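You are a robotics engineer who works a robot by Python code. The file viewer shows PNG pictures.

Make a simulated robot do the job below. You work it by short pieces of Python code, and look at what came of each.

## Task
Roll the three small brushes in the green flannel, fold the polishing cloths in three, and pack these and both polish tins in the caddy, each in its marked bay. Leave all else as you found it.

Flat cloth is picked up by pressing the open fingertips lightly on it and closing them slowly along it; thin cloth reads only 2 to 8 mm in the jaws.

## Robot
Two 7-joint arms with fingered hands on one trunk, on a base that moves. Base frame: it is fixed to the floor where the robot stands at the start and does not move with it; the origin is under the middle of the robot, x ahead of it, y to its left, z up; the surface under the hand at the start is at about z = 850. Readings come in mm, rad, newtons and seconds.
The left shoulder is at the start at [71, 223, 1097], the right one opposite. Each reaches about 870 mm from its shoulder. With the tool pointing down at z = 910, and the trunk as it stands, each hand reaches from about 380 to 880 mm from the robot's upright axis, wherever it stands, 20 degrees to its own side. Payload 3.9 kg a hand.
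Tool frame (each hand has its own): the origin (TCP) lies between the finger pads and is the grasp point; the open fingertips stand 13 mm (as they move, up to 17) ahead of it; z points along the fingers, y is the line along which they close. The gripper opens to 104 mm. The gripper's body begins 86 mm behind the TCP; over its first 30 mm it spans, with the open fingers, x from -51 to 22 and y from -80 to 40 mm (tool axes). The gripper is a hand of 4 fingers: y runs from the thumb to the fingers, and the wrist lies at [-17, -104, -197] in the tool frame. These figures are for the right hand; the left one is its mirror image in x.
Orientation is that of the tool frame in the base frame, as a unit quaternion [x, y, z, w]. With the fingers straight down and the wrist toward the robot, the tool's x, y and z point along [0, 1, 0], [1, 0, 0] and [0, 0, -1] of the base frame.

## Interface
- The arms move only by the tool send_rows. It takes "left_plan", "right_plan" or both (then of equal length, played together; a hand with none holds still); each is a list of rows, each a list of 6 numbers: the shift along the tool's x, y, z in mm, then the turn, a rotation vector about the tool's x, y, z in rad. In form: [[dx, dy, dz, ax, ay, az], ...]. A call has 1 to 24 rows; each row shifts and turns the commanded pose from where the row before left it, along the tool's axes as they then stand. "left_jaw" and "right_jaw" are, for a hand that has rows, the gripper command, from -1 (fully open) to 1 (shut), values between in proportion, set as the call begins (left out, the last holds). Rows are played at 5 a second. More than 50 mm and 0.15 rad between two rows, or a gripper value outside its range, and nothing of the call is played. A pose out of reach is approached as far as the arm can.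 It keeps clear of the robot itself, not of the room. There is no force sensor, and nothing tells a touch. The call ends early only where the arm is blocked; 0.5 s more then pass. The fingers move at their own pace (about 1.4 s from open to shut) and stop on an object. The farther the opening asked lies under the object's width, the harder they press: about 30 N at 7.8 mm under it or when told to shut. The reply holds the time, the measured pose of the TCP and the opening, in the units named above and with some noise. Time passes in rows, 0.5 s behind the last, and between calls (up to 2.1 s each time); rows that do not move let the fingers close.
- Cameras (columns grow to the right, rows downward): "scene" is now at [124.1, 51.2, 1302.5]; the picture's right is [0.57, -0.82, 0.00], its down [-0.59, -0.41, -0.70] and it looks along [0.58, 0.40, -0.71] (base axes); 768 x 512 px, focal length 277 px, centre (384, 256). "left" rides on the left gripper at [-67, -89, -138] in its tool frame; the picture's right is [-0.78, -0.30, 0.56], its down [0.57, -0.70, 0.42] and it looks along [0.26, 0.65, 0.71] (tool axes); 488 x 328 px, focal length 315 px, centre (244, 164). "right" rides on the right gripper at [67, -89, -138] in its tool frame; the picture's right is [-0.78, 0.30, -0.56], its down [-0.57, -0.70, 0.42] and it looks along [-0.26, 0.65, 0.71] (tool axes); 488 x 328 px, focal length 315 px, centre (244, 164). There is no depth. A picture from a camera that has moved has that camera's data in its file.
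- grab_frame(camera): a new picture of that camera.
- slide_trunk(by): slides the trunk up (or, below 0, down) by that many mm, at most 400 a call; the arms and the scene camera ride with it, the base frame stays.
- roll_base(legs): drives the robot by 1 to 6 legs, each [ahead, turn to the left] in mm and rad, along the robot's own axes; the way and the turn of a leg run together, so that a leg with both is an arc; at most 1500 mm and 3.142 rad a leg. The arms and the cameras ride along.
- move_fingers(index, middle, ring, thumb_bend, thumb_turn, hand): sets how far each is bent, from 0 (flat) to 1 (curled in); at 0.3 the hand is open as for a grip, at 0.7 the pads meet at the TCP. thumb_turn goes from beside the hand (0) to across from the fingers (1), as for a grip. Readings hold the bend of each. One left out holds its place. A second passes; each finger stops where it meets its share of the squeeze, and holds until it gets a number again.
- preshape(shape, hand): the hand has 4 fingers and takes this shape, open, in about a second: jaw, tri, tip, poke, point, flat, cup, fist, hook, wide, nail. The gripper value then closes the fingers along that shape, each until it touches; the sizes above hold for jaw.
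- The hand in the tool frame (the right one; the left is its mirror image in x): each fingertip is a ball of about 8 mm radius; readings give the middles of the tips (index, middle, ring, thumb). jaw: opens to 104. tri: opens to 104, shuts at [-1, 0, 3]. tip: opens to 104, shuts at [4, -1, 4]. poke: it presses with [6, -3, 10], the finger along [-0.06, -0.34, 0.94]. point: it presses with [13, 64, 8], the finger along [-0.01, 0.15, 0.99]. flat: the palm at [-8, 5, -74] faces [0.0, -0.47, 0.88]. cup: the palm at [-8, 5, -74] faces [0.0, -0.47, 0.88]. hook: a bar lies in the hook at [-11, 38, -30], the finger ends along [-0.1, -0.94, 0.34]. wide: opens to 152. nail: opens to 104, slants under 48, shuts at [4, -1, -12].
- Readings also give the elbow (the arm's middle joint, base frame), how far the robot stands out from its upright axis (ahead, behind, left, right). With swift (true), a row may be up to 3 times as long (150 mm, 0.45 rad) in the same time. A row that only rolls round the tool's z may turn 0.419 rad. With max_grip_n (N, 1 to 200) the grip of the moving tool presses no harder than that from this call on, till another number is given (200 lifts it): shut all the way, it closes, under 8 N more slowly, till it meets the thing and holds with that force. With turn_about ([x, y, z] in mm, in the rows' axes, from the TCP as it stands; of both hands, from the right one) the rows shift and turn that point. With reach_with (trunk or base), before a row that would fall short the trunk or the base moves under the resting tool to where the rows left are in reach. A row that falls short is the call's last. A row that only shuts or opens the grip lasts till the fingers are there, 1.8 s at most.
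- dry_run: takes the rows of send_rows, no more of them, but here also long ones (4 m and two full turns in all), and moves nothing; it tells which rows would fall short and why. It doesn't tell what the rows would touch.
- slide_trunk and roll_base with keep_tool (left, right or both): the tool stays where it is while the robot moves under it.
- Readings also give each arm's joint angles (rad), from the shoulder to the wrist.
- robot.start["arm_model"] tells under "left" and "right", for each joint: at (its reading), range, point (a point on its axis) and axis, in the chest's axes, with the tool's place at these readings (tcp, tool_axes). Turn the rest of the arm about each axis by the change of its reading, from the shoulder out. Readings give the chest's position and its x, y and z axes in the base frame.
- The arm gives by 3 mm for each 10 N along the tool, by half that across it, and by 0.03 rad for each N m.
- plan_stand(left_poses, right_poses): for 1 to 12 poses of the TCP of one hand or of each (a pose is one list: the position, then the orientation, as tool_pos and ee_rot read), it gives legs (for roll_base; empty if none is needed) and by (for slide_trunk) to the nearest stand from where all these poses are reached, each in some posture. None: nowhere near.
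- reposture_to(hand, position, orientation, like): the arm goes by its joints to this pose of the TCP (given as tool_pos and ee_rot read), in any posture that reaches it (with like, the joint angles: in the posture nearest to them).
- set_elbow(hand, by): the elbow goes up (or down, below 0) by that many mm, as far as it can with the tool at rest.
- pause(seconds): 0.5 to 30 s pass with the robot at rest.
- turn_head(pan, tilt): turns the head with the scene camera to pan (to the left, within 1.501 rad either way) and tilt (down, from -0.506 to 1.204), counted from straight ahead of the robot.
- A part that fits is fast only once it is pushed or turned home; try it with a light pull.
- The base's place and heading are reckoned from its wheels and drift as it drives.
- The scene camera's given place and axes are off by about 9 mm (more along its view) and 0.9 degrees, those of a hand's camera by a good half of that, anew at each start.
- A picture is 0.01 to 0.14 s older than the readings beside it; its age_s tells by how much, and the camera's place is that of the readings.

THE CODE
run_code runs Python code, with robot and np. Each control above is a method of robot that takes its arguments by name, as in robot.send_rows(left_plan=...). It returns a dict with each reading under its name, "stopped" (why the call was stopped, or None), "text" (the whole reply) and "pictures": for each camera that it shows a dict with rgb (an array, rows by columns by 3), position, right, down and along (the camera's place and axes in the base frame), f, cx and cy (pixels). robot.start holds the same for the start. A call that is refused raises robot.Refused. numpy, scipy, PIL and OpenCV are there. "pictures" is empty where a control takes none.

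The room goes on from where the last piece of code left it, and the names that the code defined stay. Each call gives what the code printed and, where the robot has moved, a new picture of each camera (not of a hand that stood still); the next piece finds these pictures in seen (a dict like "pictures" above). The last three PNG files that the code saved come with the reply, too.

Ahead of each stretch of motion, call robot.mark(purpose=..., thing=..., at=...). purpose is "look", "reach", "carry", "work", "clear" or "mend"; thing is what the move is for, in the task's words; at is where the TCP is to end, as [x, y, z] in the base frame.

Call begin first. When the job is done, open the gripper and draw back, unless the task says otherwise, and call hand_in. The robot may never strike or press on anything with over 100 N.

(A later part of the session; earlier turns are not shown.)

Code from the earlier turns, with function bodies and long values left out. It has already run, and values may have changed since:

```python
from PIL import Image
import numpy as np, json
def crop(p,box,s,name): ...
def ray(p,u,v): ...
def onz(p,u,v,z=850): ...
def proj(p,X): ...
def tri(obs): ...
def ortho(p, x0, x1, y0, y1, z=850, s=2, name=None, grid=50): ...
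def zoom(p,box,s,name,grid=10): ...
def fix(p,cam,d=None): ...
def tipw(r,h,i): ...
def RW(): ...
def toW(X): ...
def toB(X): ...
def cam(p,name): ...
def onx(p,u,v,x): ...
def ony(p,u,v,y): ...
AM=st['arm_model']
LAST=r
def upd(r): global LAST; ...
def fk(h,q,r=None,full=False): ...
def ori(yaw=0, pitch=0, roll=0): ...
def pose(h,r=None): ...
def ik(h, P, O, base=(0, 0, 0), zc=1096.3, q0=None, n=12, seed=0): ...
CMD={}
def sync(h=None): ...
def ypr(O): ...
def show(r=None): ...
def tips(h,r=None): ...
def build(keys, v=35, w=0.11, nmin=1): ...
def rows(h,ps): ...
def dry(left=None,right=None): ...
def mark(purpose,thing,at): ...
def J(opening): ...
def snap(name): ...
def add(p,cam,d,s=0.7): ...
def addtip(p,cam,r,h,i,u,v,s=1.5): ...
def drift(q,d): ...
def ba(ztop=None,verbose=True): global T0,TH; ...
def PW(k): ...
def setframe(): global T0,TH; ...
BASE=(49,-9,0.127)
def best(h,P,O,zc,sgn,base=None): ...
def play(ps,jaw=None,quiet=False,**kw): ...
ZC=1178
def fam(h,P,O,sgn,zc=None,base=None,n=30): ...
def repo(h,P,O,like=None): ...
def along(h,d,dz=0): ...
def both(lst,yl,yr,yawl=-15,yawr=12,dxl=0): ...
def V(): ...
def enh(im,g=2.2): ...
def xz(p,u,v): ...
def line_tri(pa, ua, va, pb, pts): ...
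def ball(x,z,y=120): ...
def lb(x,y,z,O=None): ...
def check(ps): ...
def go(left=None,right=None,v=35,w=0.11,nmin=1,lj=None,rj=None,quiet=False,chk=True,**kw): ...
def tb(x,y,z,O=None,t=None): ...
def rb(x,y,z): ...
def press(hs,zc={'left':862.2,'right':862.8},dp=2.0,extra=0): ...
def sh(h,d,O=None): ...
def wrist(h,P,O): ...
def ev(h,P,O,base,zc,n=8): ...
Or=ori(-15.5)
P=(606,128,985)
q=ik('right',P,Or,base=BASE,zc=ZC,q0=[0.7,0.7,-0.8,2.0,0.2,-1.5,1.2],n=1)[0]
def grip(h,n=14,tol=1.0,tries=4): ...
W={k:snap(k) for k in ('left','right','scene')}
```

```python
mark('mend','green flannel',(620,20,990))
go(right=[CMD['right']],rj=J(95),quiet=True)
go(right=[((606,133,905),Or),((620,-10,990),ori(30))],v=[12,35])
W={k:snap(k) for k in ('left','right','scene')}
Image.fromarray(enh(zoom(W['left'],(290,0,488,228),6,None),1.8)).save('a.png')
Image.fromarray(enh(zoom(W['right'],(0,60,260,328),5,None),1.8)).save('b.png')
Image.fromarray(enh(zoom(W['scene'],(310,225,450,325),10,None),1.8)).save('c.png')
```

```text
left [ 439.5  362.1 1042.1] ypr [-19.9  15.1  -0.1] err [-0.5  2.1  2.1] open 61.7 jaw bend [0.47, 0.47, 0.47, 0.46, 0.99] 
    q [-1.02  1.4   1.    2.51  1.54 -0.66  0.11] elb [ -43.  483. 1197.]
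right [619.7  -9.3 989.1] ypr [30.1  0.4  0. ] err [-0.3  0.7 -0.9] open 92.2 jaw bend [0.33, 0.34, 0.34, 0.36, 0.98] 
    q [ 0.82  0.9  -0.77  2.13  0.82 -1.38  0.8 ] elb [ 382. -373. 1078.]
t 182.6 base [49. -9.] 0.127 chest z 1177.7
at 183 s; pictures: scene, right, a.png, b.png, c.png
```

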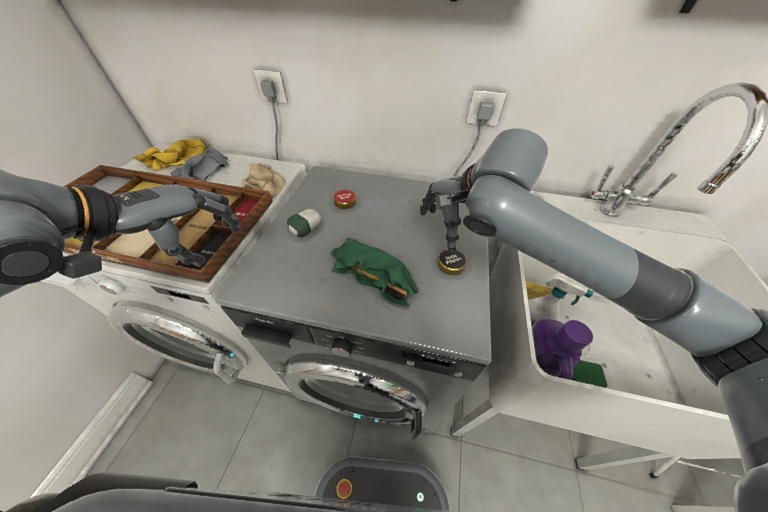

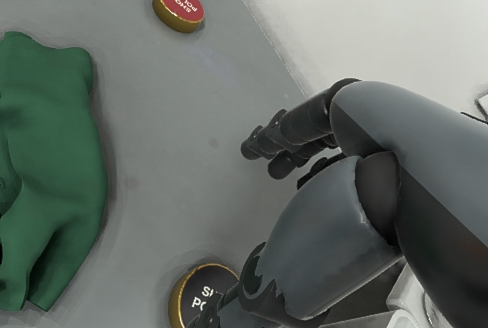

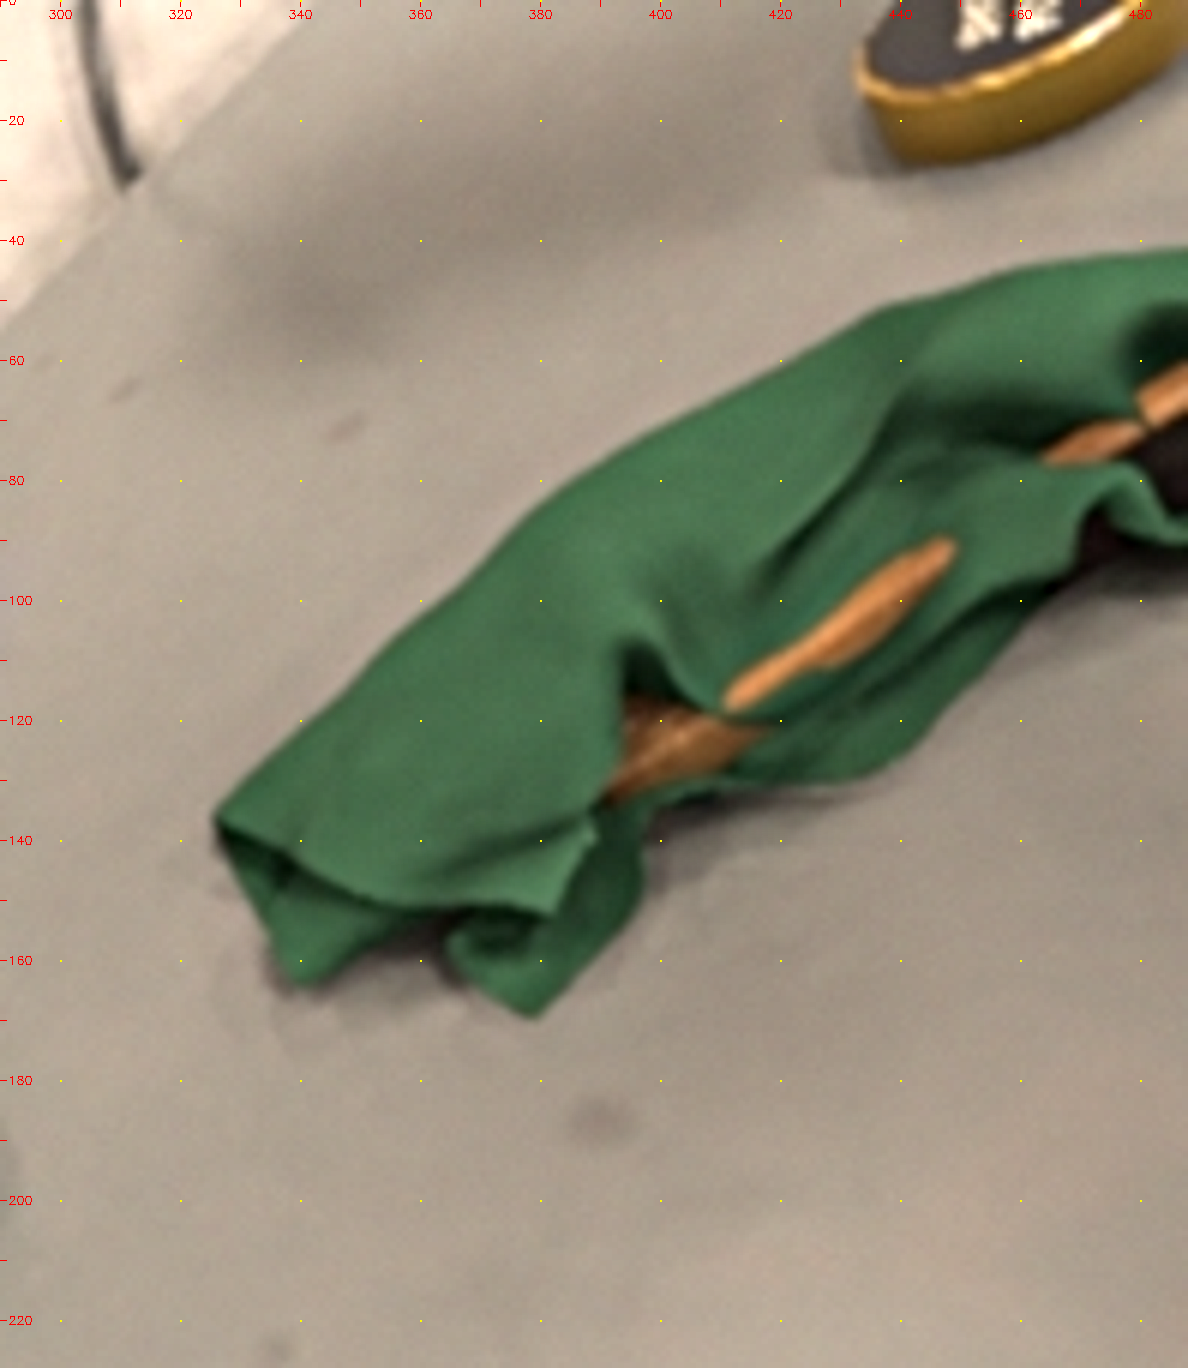

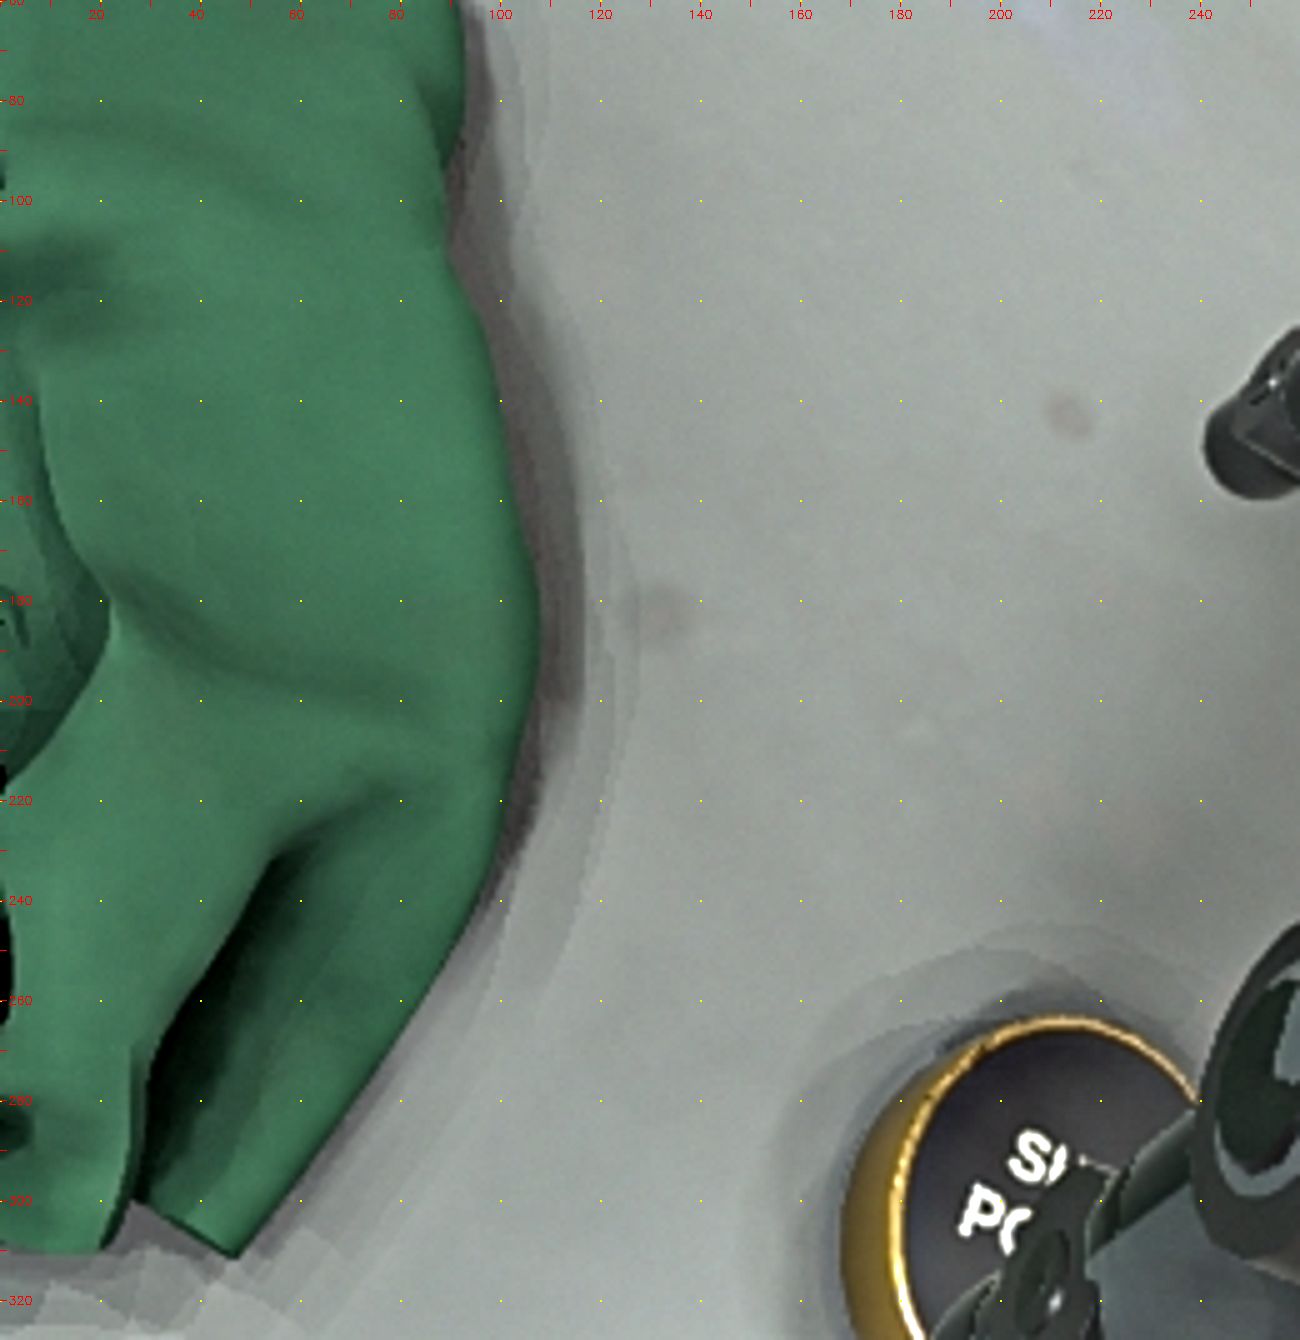

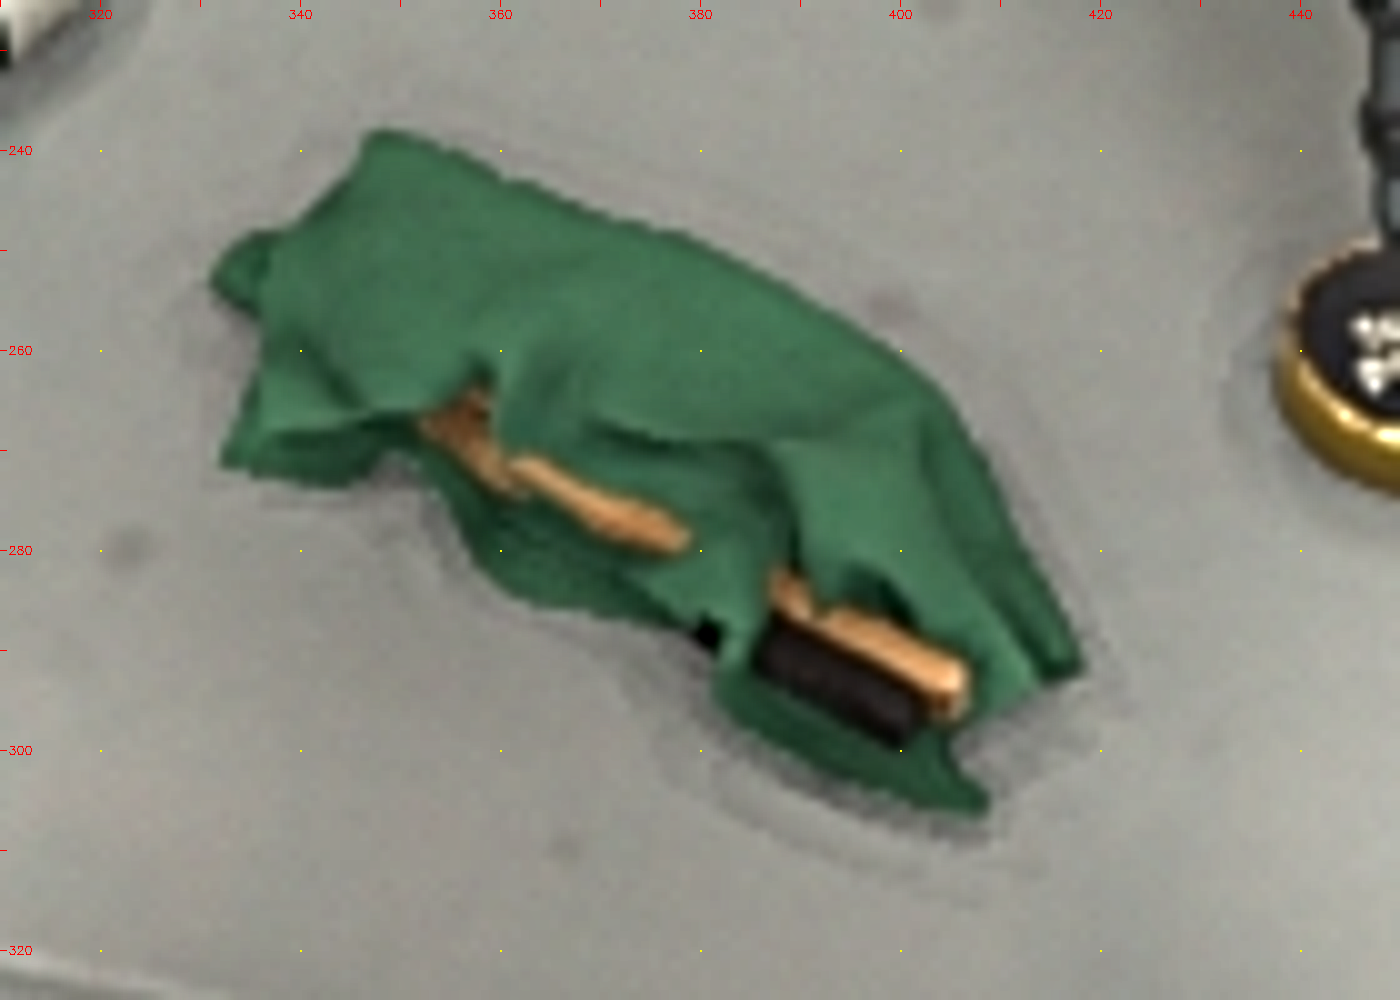

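```python
show()
```

```text
left [ 439.5  362.1 1042.1] ypr [-19.9  15.1  -0.1] err [-0.5  2.1  2.1] open 61.7 jaw bend [0.47, 0.47, 0.47, 0.46, 0.99] 
    q [-1.02  1.4   1.    2.51  1.54 -0.66  0.11] elb [ -43.  483. 1197.]
right [619.7  -9.3 989.1] ypr [30.1  0.4  0. ] err [-0.3  0.7 -0.9] open 92.2 jaw bend [0.33, 0.34, 0.34, 0.36, 0.98] 
    q [ 0.82  0.9  -0.77  2.13  0.82 -1.38  0.8 ] elb [ 382. -373. 1078.]
t 182.6 base [49. -9.] 0.127 chest z 1177.7
at 183 s; pictures: none, as the robot has not moved
```

```python
S=snap('scene'); Lp=snap('left'); Rp=snap('right')
Image.fromarray(S['rgb']).resize((1536,1024),Image.BICUBIC).save('s.png')
zoom(S,(300,200,460,330),7,'z.png')
im=np.hstack([Lp['rgb'],Rp['rgb']]); Image.fromarray(im).resize((1952,656),Image.BICUBIC).save('h.png')
```

```text
at 183 s; pictures: s.png, z.png, h.png
```

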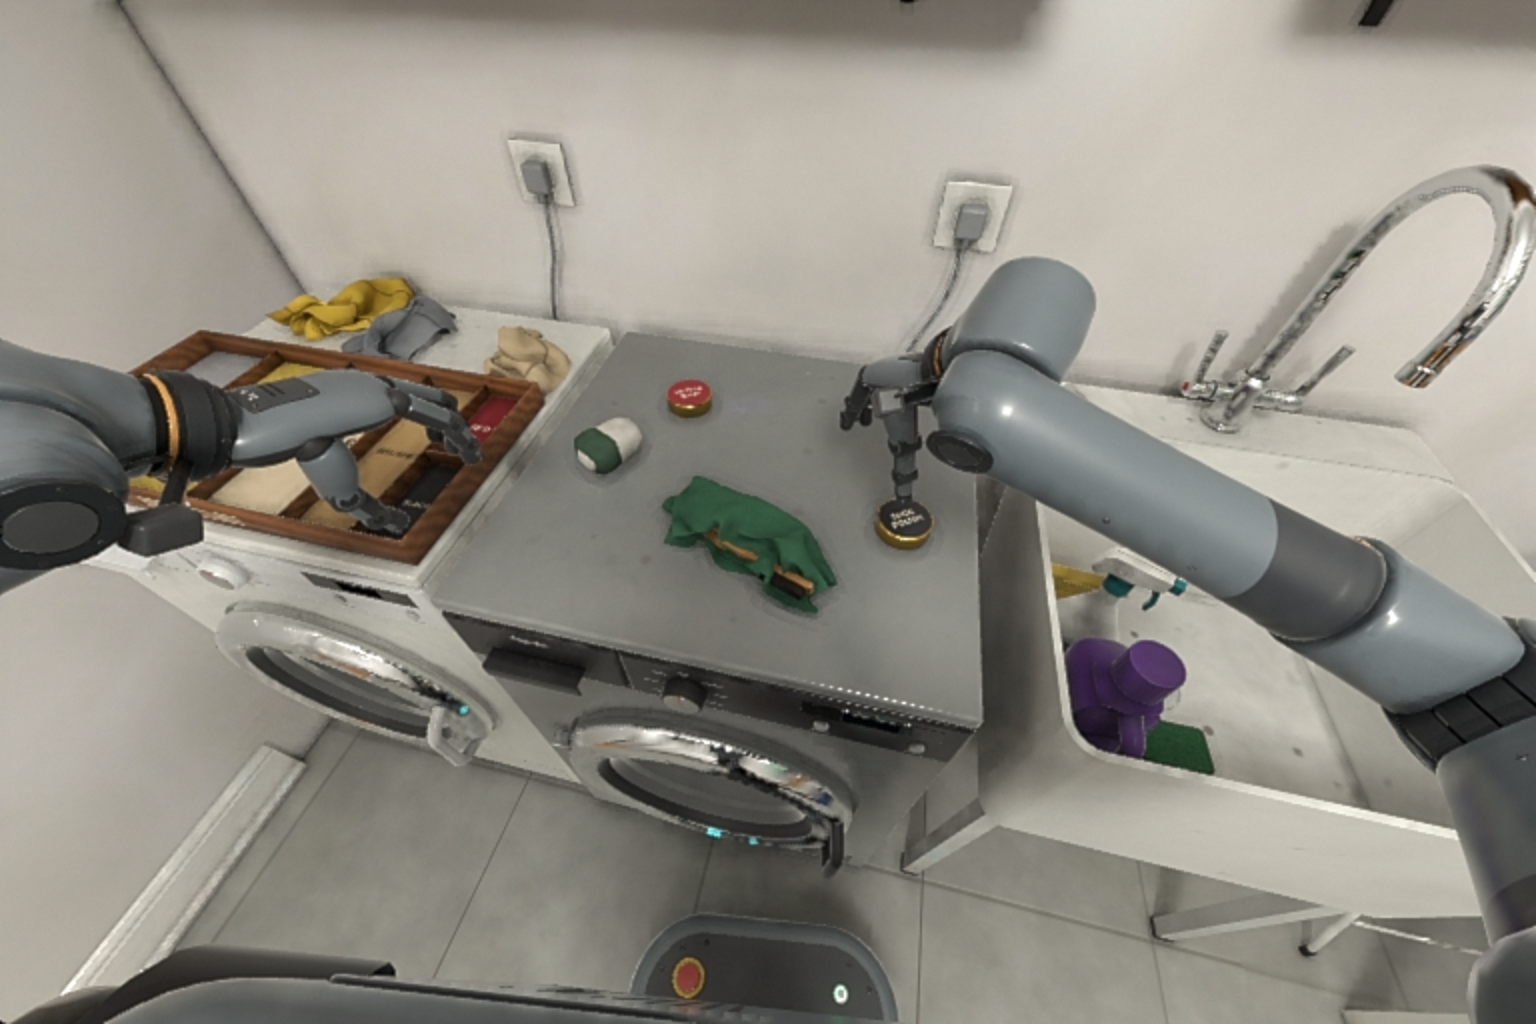

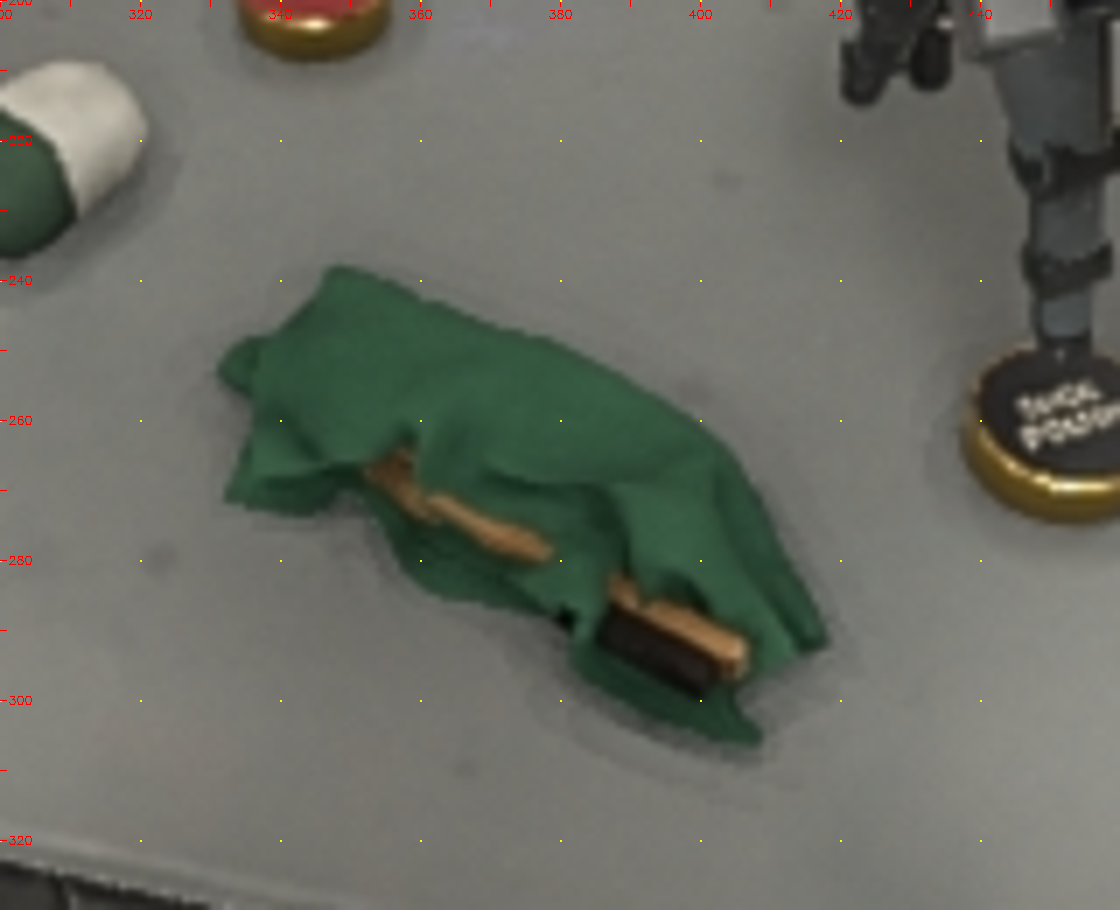

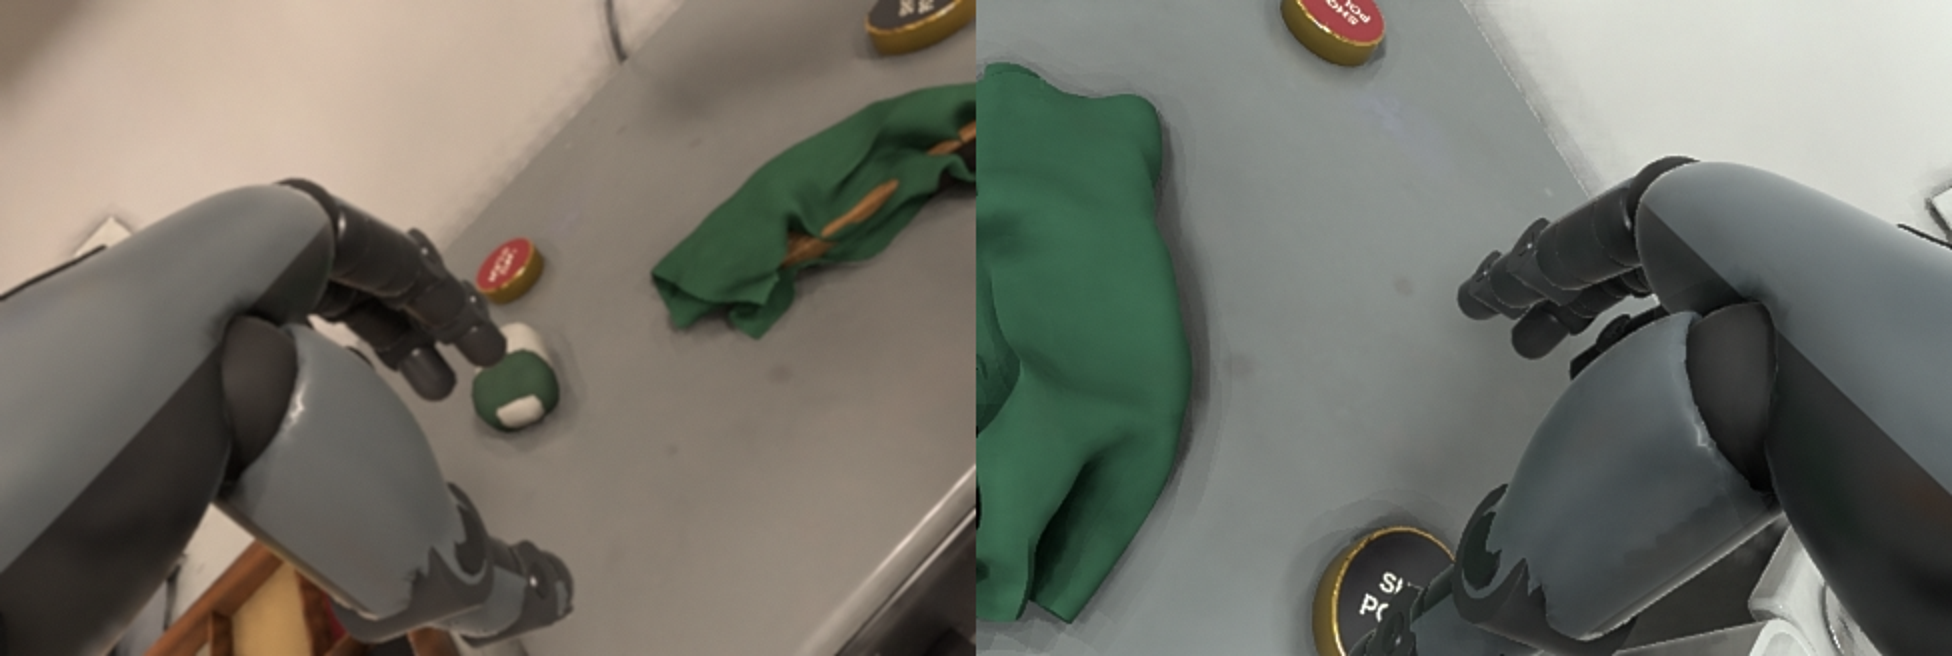

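```python
ortho(S,440,720,-60,280,z=862,s=3,name='o.png')
zoom(Lp,(310,20,488,190),6,'zl.png')
zoom(S,(340,250,425,315),13,'z.png',grid=5)
```

```text
at 183 s; pictures: o.png, zl.png, z.png
```

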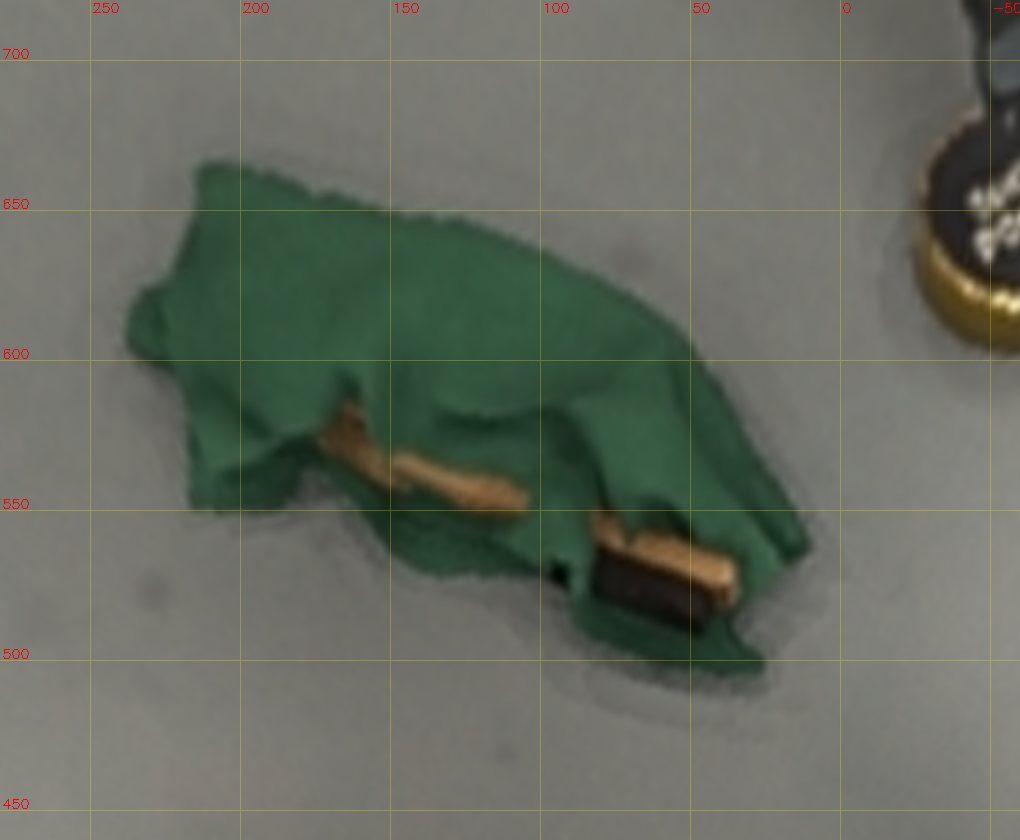

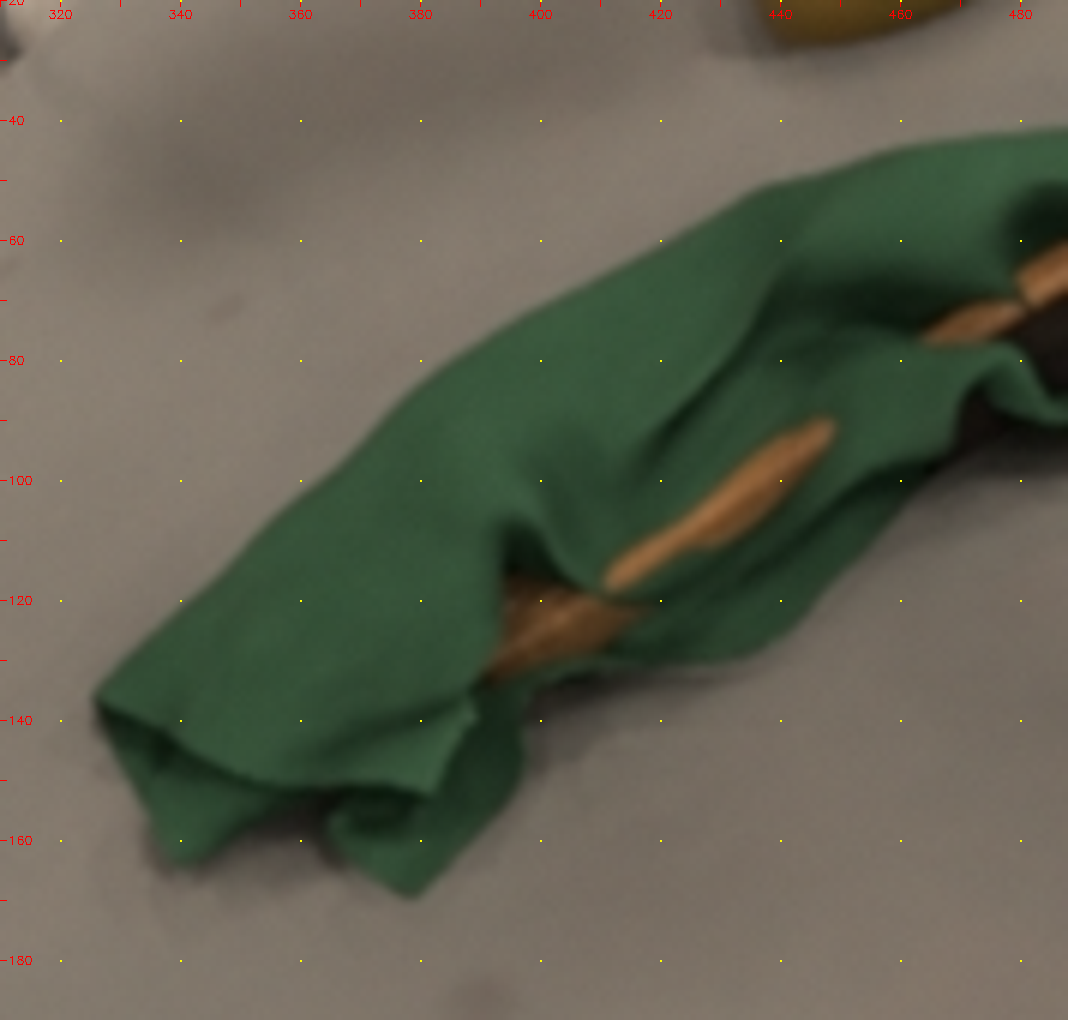

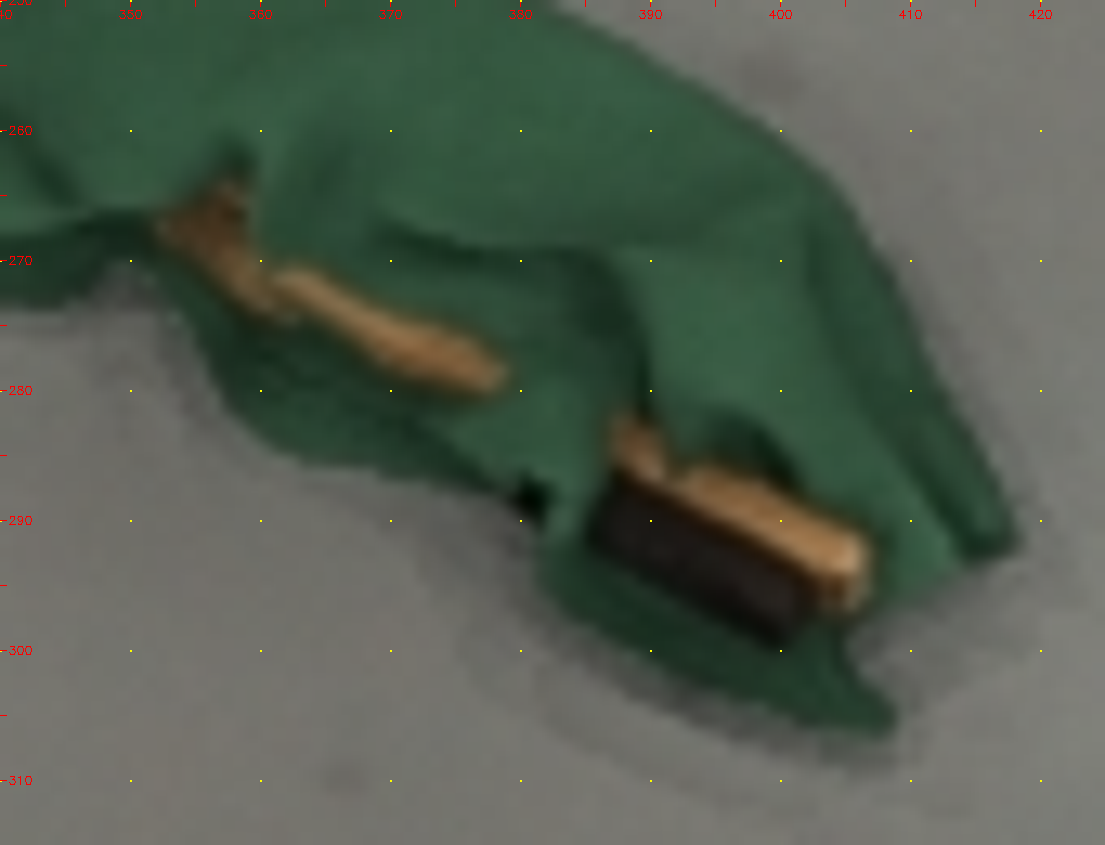

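```python
print(tri([(S,389,284),(Lp,472,74)]), tri([(S,378,279),(Lp,448,92)]), tri([(S,362,271.5),(Lp,411,117)]), tri([(S,352,267),(Lp,390,133)]), tri([(S,392.5,287),(Lp,480,67)]))
```

```text
(array([537.53229705,  77.02410478, 873.41789161]), [array([ 0. , -0.3]), array([0.7, 0.3])]) (array([547.82736332, 104.57299717, 870.32449747]), [array([ 0. , -0.3]), array([0.6, 0.3])]) (array([565.44637701, 147.14111572, 865.99549611]), [array([ 0. , -0.8]), array([1.5, 0.7])]) (array([575.87357525, 174.88126956, 862.5917966 ]), [array([ 0. , -0.8]), array([1.4, 0.7])]) (array([532.36691107,  68.02307054, 874.99731259]), [array([ 0.1, -1.1]), array([2.3, 0.9])])
at 183 s; pictures: none, as the robot has not moved
```

```python
for nm,P,O in [('pre',(528,42,935),ori(-20)),('grasp',(528,42,873),ori(-20)),('pull',(478,-90,890),ori(-20)),('pull2',(490,-90,890),ori(-10))]:
    for sg in (-1,1):
        s=fam('right',P,O,sg)
        if s:
            m,q,e=max(s,key=lambda a:a[0]); print(nm,sg,round(m,2),q.round(2),e.round())
dry(left=[((600,215,940),ori(-45)),((600,210,866),ori(-45)),((600,210,866),ori(-45))],right=[((528,42,935),ori(-20)),((528,42,873),ori(-20)),((478,-90,890),ori(-20))])
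print([ (j['range']) if isinstance(j,dict) else j for j in [AM['right']]][0] if True else '')
```

```text
pre -1 0.3 [ 1.49  0.76 -1.58  2.21  0.93 -1.7   2.28] [ 449. -281. 1205.]
pre 1 0.4 [ 1.6   0.73 -1.49  1.89 -2.08  1.61 -1.15] [ 450. -264. 1237.]
grasp -1 0.38 [ 1.43  0.69 -1.71  2.13  0.81 -1.62  2.33] [ 450. -272. 1177.]
grasp 1 0.44 [ 1.48  0.66 -1.53  1.84 -2.22  1.57 -1.11] [ 454. -257. 1195.]
pull -1 0.05 [ 0.37  0.82 -0.98  2.46  0.11 -1.94  1.66] [ 288. -393.  988.]
pull 1 0.18 [ 1.08  1.15 -1.21  2.33 -2.39  1.68 -1.27] [ 382. -406. 1160.]
pull2 -1 0.09 [ 0.14  0.62 -0.77  2.42 -0.08 -1.82  1.21] [ 229. -360.  936.]
pull2 1 0.17 [ 1.03  1.22 -1.16  2.34 -2.4   1.53 -1.46] [ 366. -423. 1163.]
left hand would fall short: row 1, 2, 3 (row 1: joint 1, 2 at its end (1 is at the shoulder); short by 11.0 mm and 0.017 rad; another posture of the arm reaches the last pose; with reach_with the robot looks for a place from which the rows are in reach)
[[-1.15192, 2.96706], [-0.40143, 2.56563], [-2.56563, 2.56563], [0.03491, 2.51327], [-2.86234, 2.86234], [-2.00713, 2.00713], [-3.00197, 3.00197]]
at 183 s; pictures: scene
```

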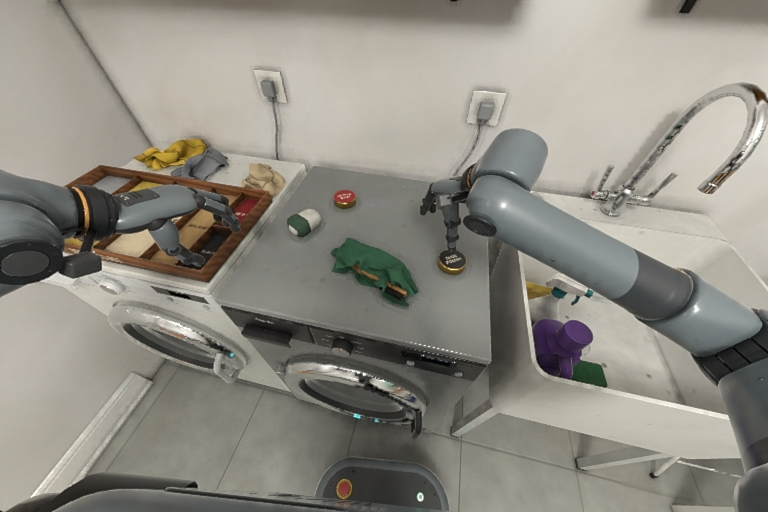

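```python
print(AM['left']['range'])
for nm,P,O in [('pre',(600,215,950),ori(-45)),('pin',(600,210,866),ori(-45)),('pin',(600,210,866),ori(-25)),('far',(820,230,866),ori(-10)),('near',(470,230,866),ori(-10))]:
    for sg in (-1,1):
        s=fam('left',P,O,sg,n=24)
        for m,q,e in sorted(s,key=lambda a:-a[0])[:3]: print(nm,sg,round(m,2),q.round(2),e.round())
```

```text
[[-1.15192, 2.96706], [-0.40143, 2.56563], [-2.56563, 2.56563], [0.03491, 2.51327], [-2.86234, 2.86234], [-2.00713, 2.00713], [-3.00197, 3.00197]]
pre -1 0.55 [ 0.53  0.77 -0.36  1.97  1.11 -1.39 -0.13] [ 234.  419. 1014.]
pre -1 0.41 [ 0.48  0.5  -0.19  1.94  0.92 -1.6  -0.25] [241. 361. 968.]
pre -1 0.4 [ 0.48  0.49 -0.19  1.94  0.92 -1.6  -0.26] [241. 358. 966.]
pre 1 0.5 [ 1.59  1.32 -1.85  1.67 -0.92  0.56  2.51] [ 257.  461. 1262.]
pre 1 0.36 [ 0.5   0.41  0.07  1.64 -2.27  1.64  2.5 ] [250. 343. 964.]
pre 1 0.29 [ 0.91  1.2  -0.91  1.62 -1.45  0.94  2.71] [ 243.  474. 1147.]
pin -1 0.62 [ 0.43  0.71 -0.44  1.89  1.   -1.24 -0.21] [212. 406. 987.]
pin -1 0.57 [ 1.61  1.21 -2.    1.95  1.51 -0.29  0.16] [ 284.  444. 1257.]
pin -1 0.56 [ 0.36  0.43 -0.25  1.86  0.81 -1.45 -0.37] [212. 341. 941.]
pin 1 0.39 [ 0.54  0.86 -0.49  1.54 -1.84  1.09  2.61] [ 227.  434. 1028.]
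pin 1 0.38 [ 1.65  1.16 -2.19  1.66 -0.49  0.27  2.12] [ 291.  437. 1258.]
pin 1 0.36 [ 0.37  0.16  0.19  1.6  -2.5   1.59  2.27] [223. 280. 924.]
pin -1 0.53 [ 0.28  0.24 -0.22  1.92  0.43 -1.47 -0.12] [196. 291. 915.]
pin -1 0.53 [ 0.28  0.23 -0.22  1.92  0.43 -1.47 -0.12] [196. 290. 915.]
pin -1 0.53 [ 0.28  0.22 -0.21  1.92  0.42 -1.48 -0.14] [196. 285. 914.]
pin 1 0.1 [ 1.23  1.24 -1.49  1.69 -1.72  0.57 -2.91] [ 265.  465. 1194.]
pin 1 0.08 [ 1.13  1.23 -1.37  1.69 -1.75  0.62 -2.92] [ 259.  468. 1178.]
pin 1 0.03 [ 0.38  0.65 -0.24  1.7  -2.29  1.24  2.97] [206. 396. 974.]
far -1 0.76 [ 1.16  0.46 -1.    0.8   1.05 -0.83  0.26] [ 372.  304. 1100.]
far -1 0.61 [ 1.06  0.21 -0.33  0.68  0.53 -0.99  0.02] [ 370.  253. 1067.]
far -1 0.59 [ 1.54  0.51 -1.97  0.83  1.89 -0.48  0.34] [ 392.  292. 1189.]
far 1 0.2 [ 1.14  0.32 -0.19  0.39 -2.46  0.89  2.8 ] [ 378.  281. 1099.]
far 1 0.15 [ 1.28  0.44 -1.17  0.32 -1.52  0.73  2.85] [ 385.  288. 1126.]
far 1 0.03 [ 1.1   0.22  0.22  0.46 -2.83  0.95  2.73] [ 375.  269. 1083.]
near -1 0.13 [-0.14  0.34 -0.3   2.39  0.22 -1.49  0.17] [ 63. 307. 902.]
near -1 0.11 [-0.11  0.59 -0.36  2.41  0.32 -1.4   0.37] [ 65. 372. 931.]
near -1 0.07 [ 1.42  1.57 -2.09  2.44  0.24 -0.69  1.56] [ 182.  496. 1245.]
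near 1 0.3 [ 0.11  1.17 -0.31  2.21 -2.29  1.08 -2.64] [ 108.  487. 1062.]
near 1 0.28 [ 0.59  1.5  -0.85  2.23 -2.22  0.84 -2.34] [ 152.  507. 1169.]
near 1 0.03 [-0.13  0.3   0.09  2.25 -2.65  1.49  2.97] [ 68. 308. 902.]
at 183 s; pictures: none, as the robot has not moved
```

```python
mark('mend','green flannel',(600,210,866))
repo('left',(590,240,985),ori(-45),like=[0.65,0.95,-0.55,1.95,1.2,-1.3,-0.1])
mark('mend','small brush (welt)',(528,42,873))
go(right=[((530,35,940),ori(-18))],rj=J(46))
S=snap('scene'); Lp=snap('left'); Rp=snap('right')
Image.fromarray(Rp['rgb']).resize((1464,984),Image.BICUBIC).save('r.png')
Image.fromarray(Lp['rgb']).resize((1464,984),Image.BICUBIC).save('l.png')
```

```text
left [588.9 239.7 985. ] ypr [-44.8  -0.    0. ] err [-1.1 -0.3  0. ] open 61.7 jaw bend [0.47, 0.47, 0.47, 0.46, 0.99] 
    q [ 0.6   1.01 -0.4   2.01  1.32 -1.3  -0.08] elb [ 224.  463. 1067.]
right [620.   -9.2 989.5] ypr [30.   0.2  0.1] err [-0.   0.8 -0.5] open 92.2 jaw bend [0.33, 0.34, 0.34, 0.36, 0.98] 
    q [ 0.83  0.9  -0.78  2.13  0.82 -1.37  0.8 ] elb [ 385. -373. 1081.]
t 185.9 base [49. -9.] 0.127 chest z 1177.9
left [589.1 239.8 984.8] ypr [-44.8  -0.1  -0.1] err [-0.9 -0.2 -0.2] open 61.7 jaw bend [0.47, 0.47, 0.47, 0.46, 0.99] 
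    q [ 0.6   1.01 -0.4   2.01  1.32 -1.3  -0.08] elb [ 224.  463. 1067.]
right [529.4  34.8 938.8] ypr [-17.9   0.2   0.1] err [-0.6 -0.2 -1.2] open 45.0 jaw bend [0.53, 0.53, 0.52, 0.53, 1.0] 
    q [ 0.95  0.62 -1.16  2.18  0.51 -2.    1.88] elb [ 413. -291. 1054.]
t 188.2 base [49. -9.] 0.127 chest z 1177.3
at 188 s; pictures: scene, right, left, r.png, l.png
```

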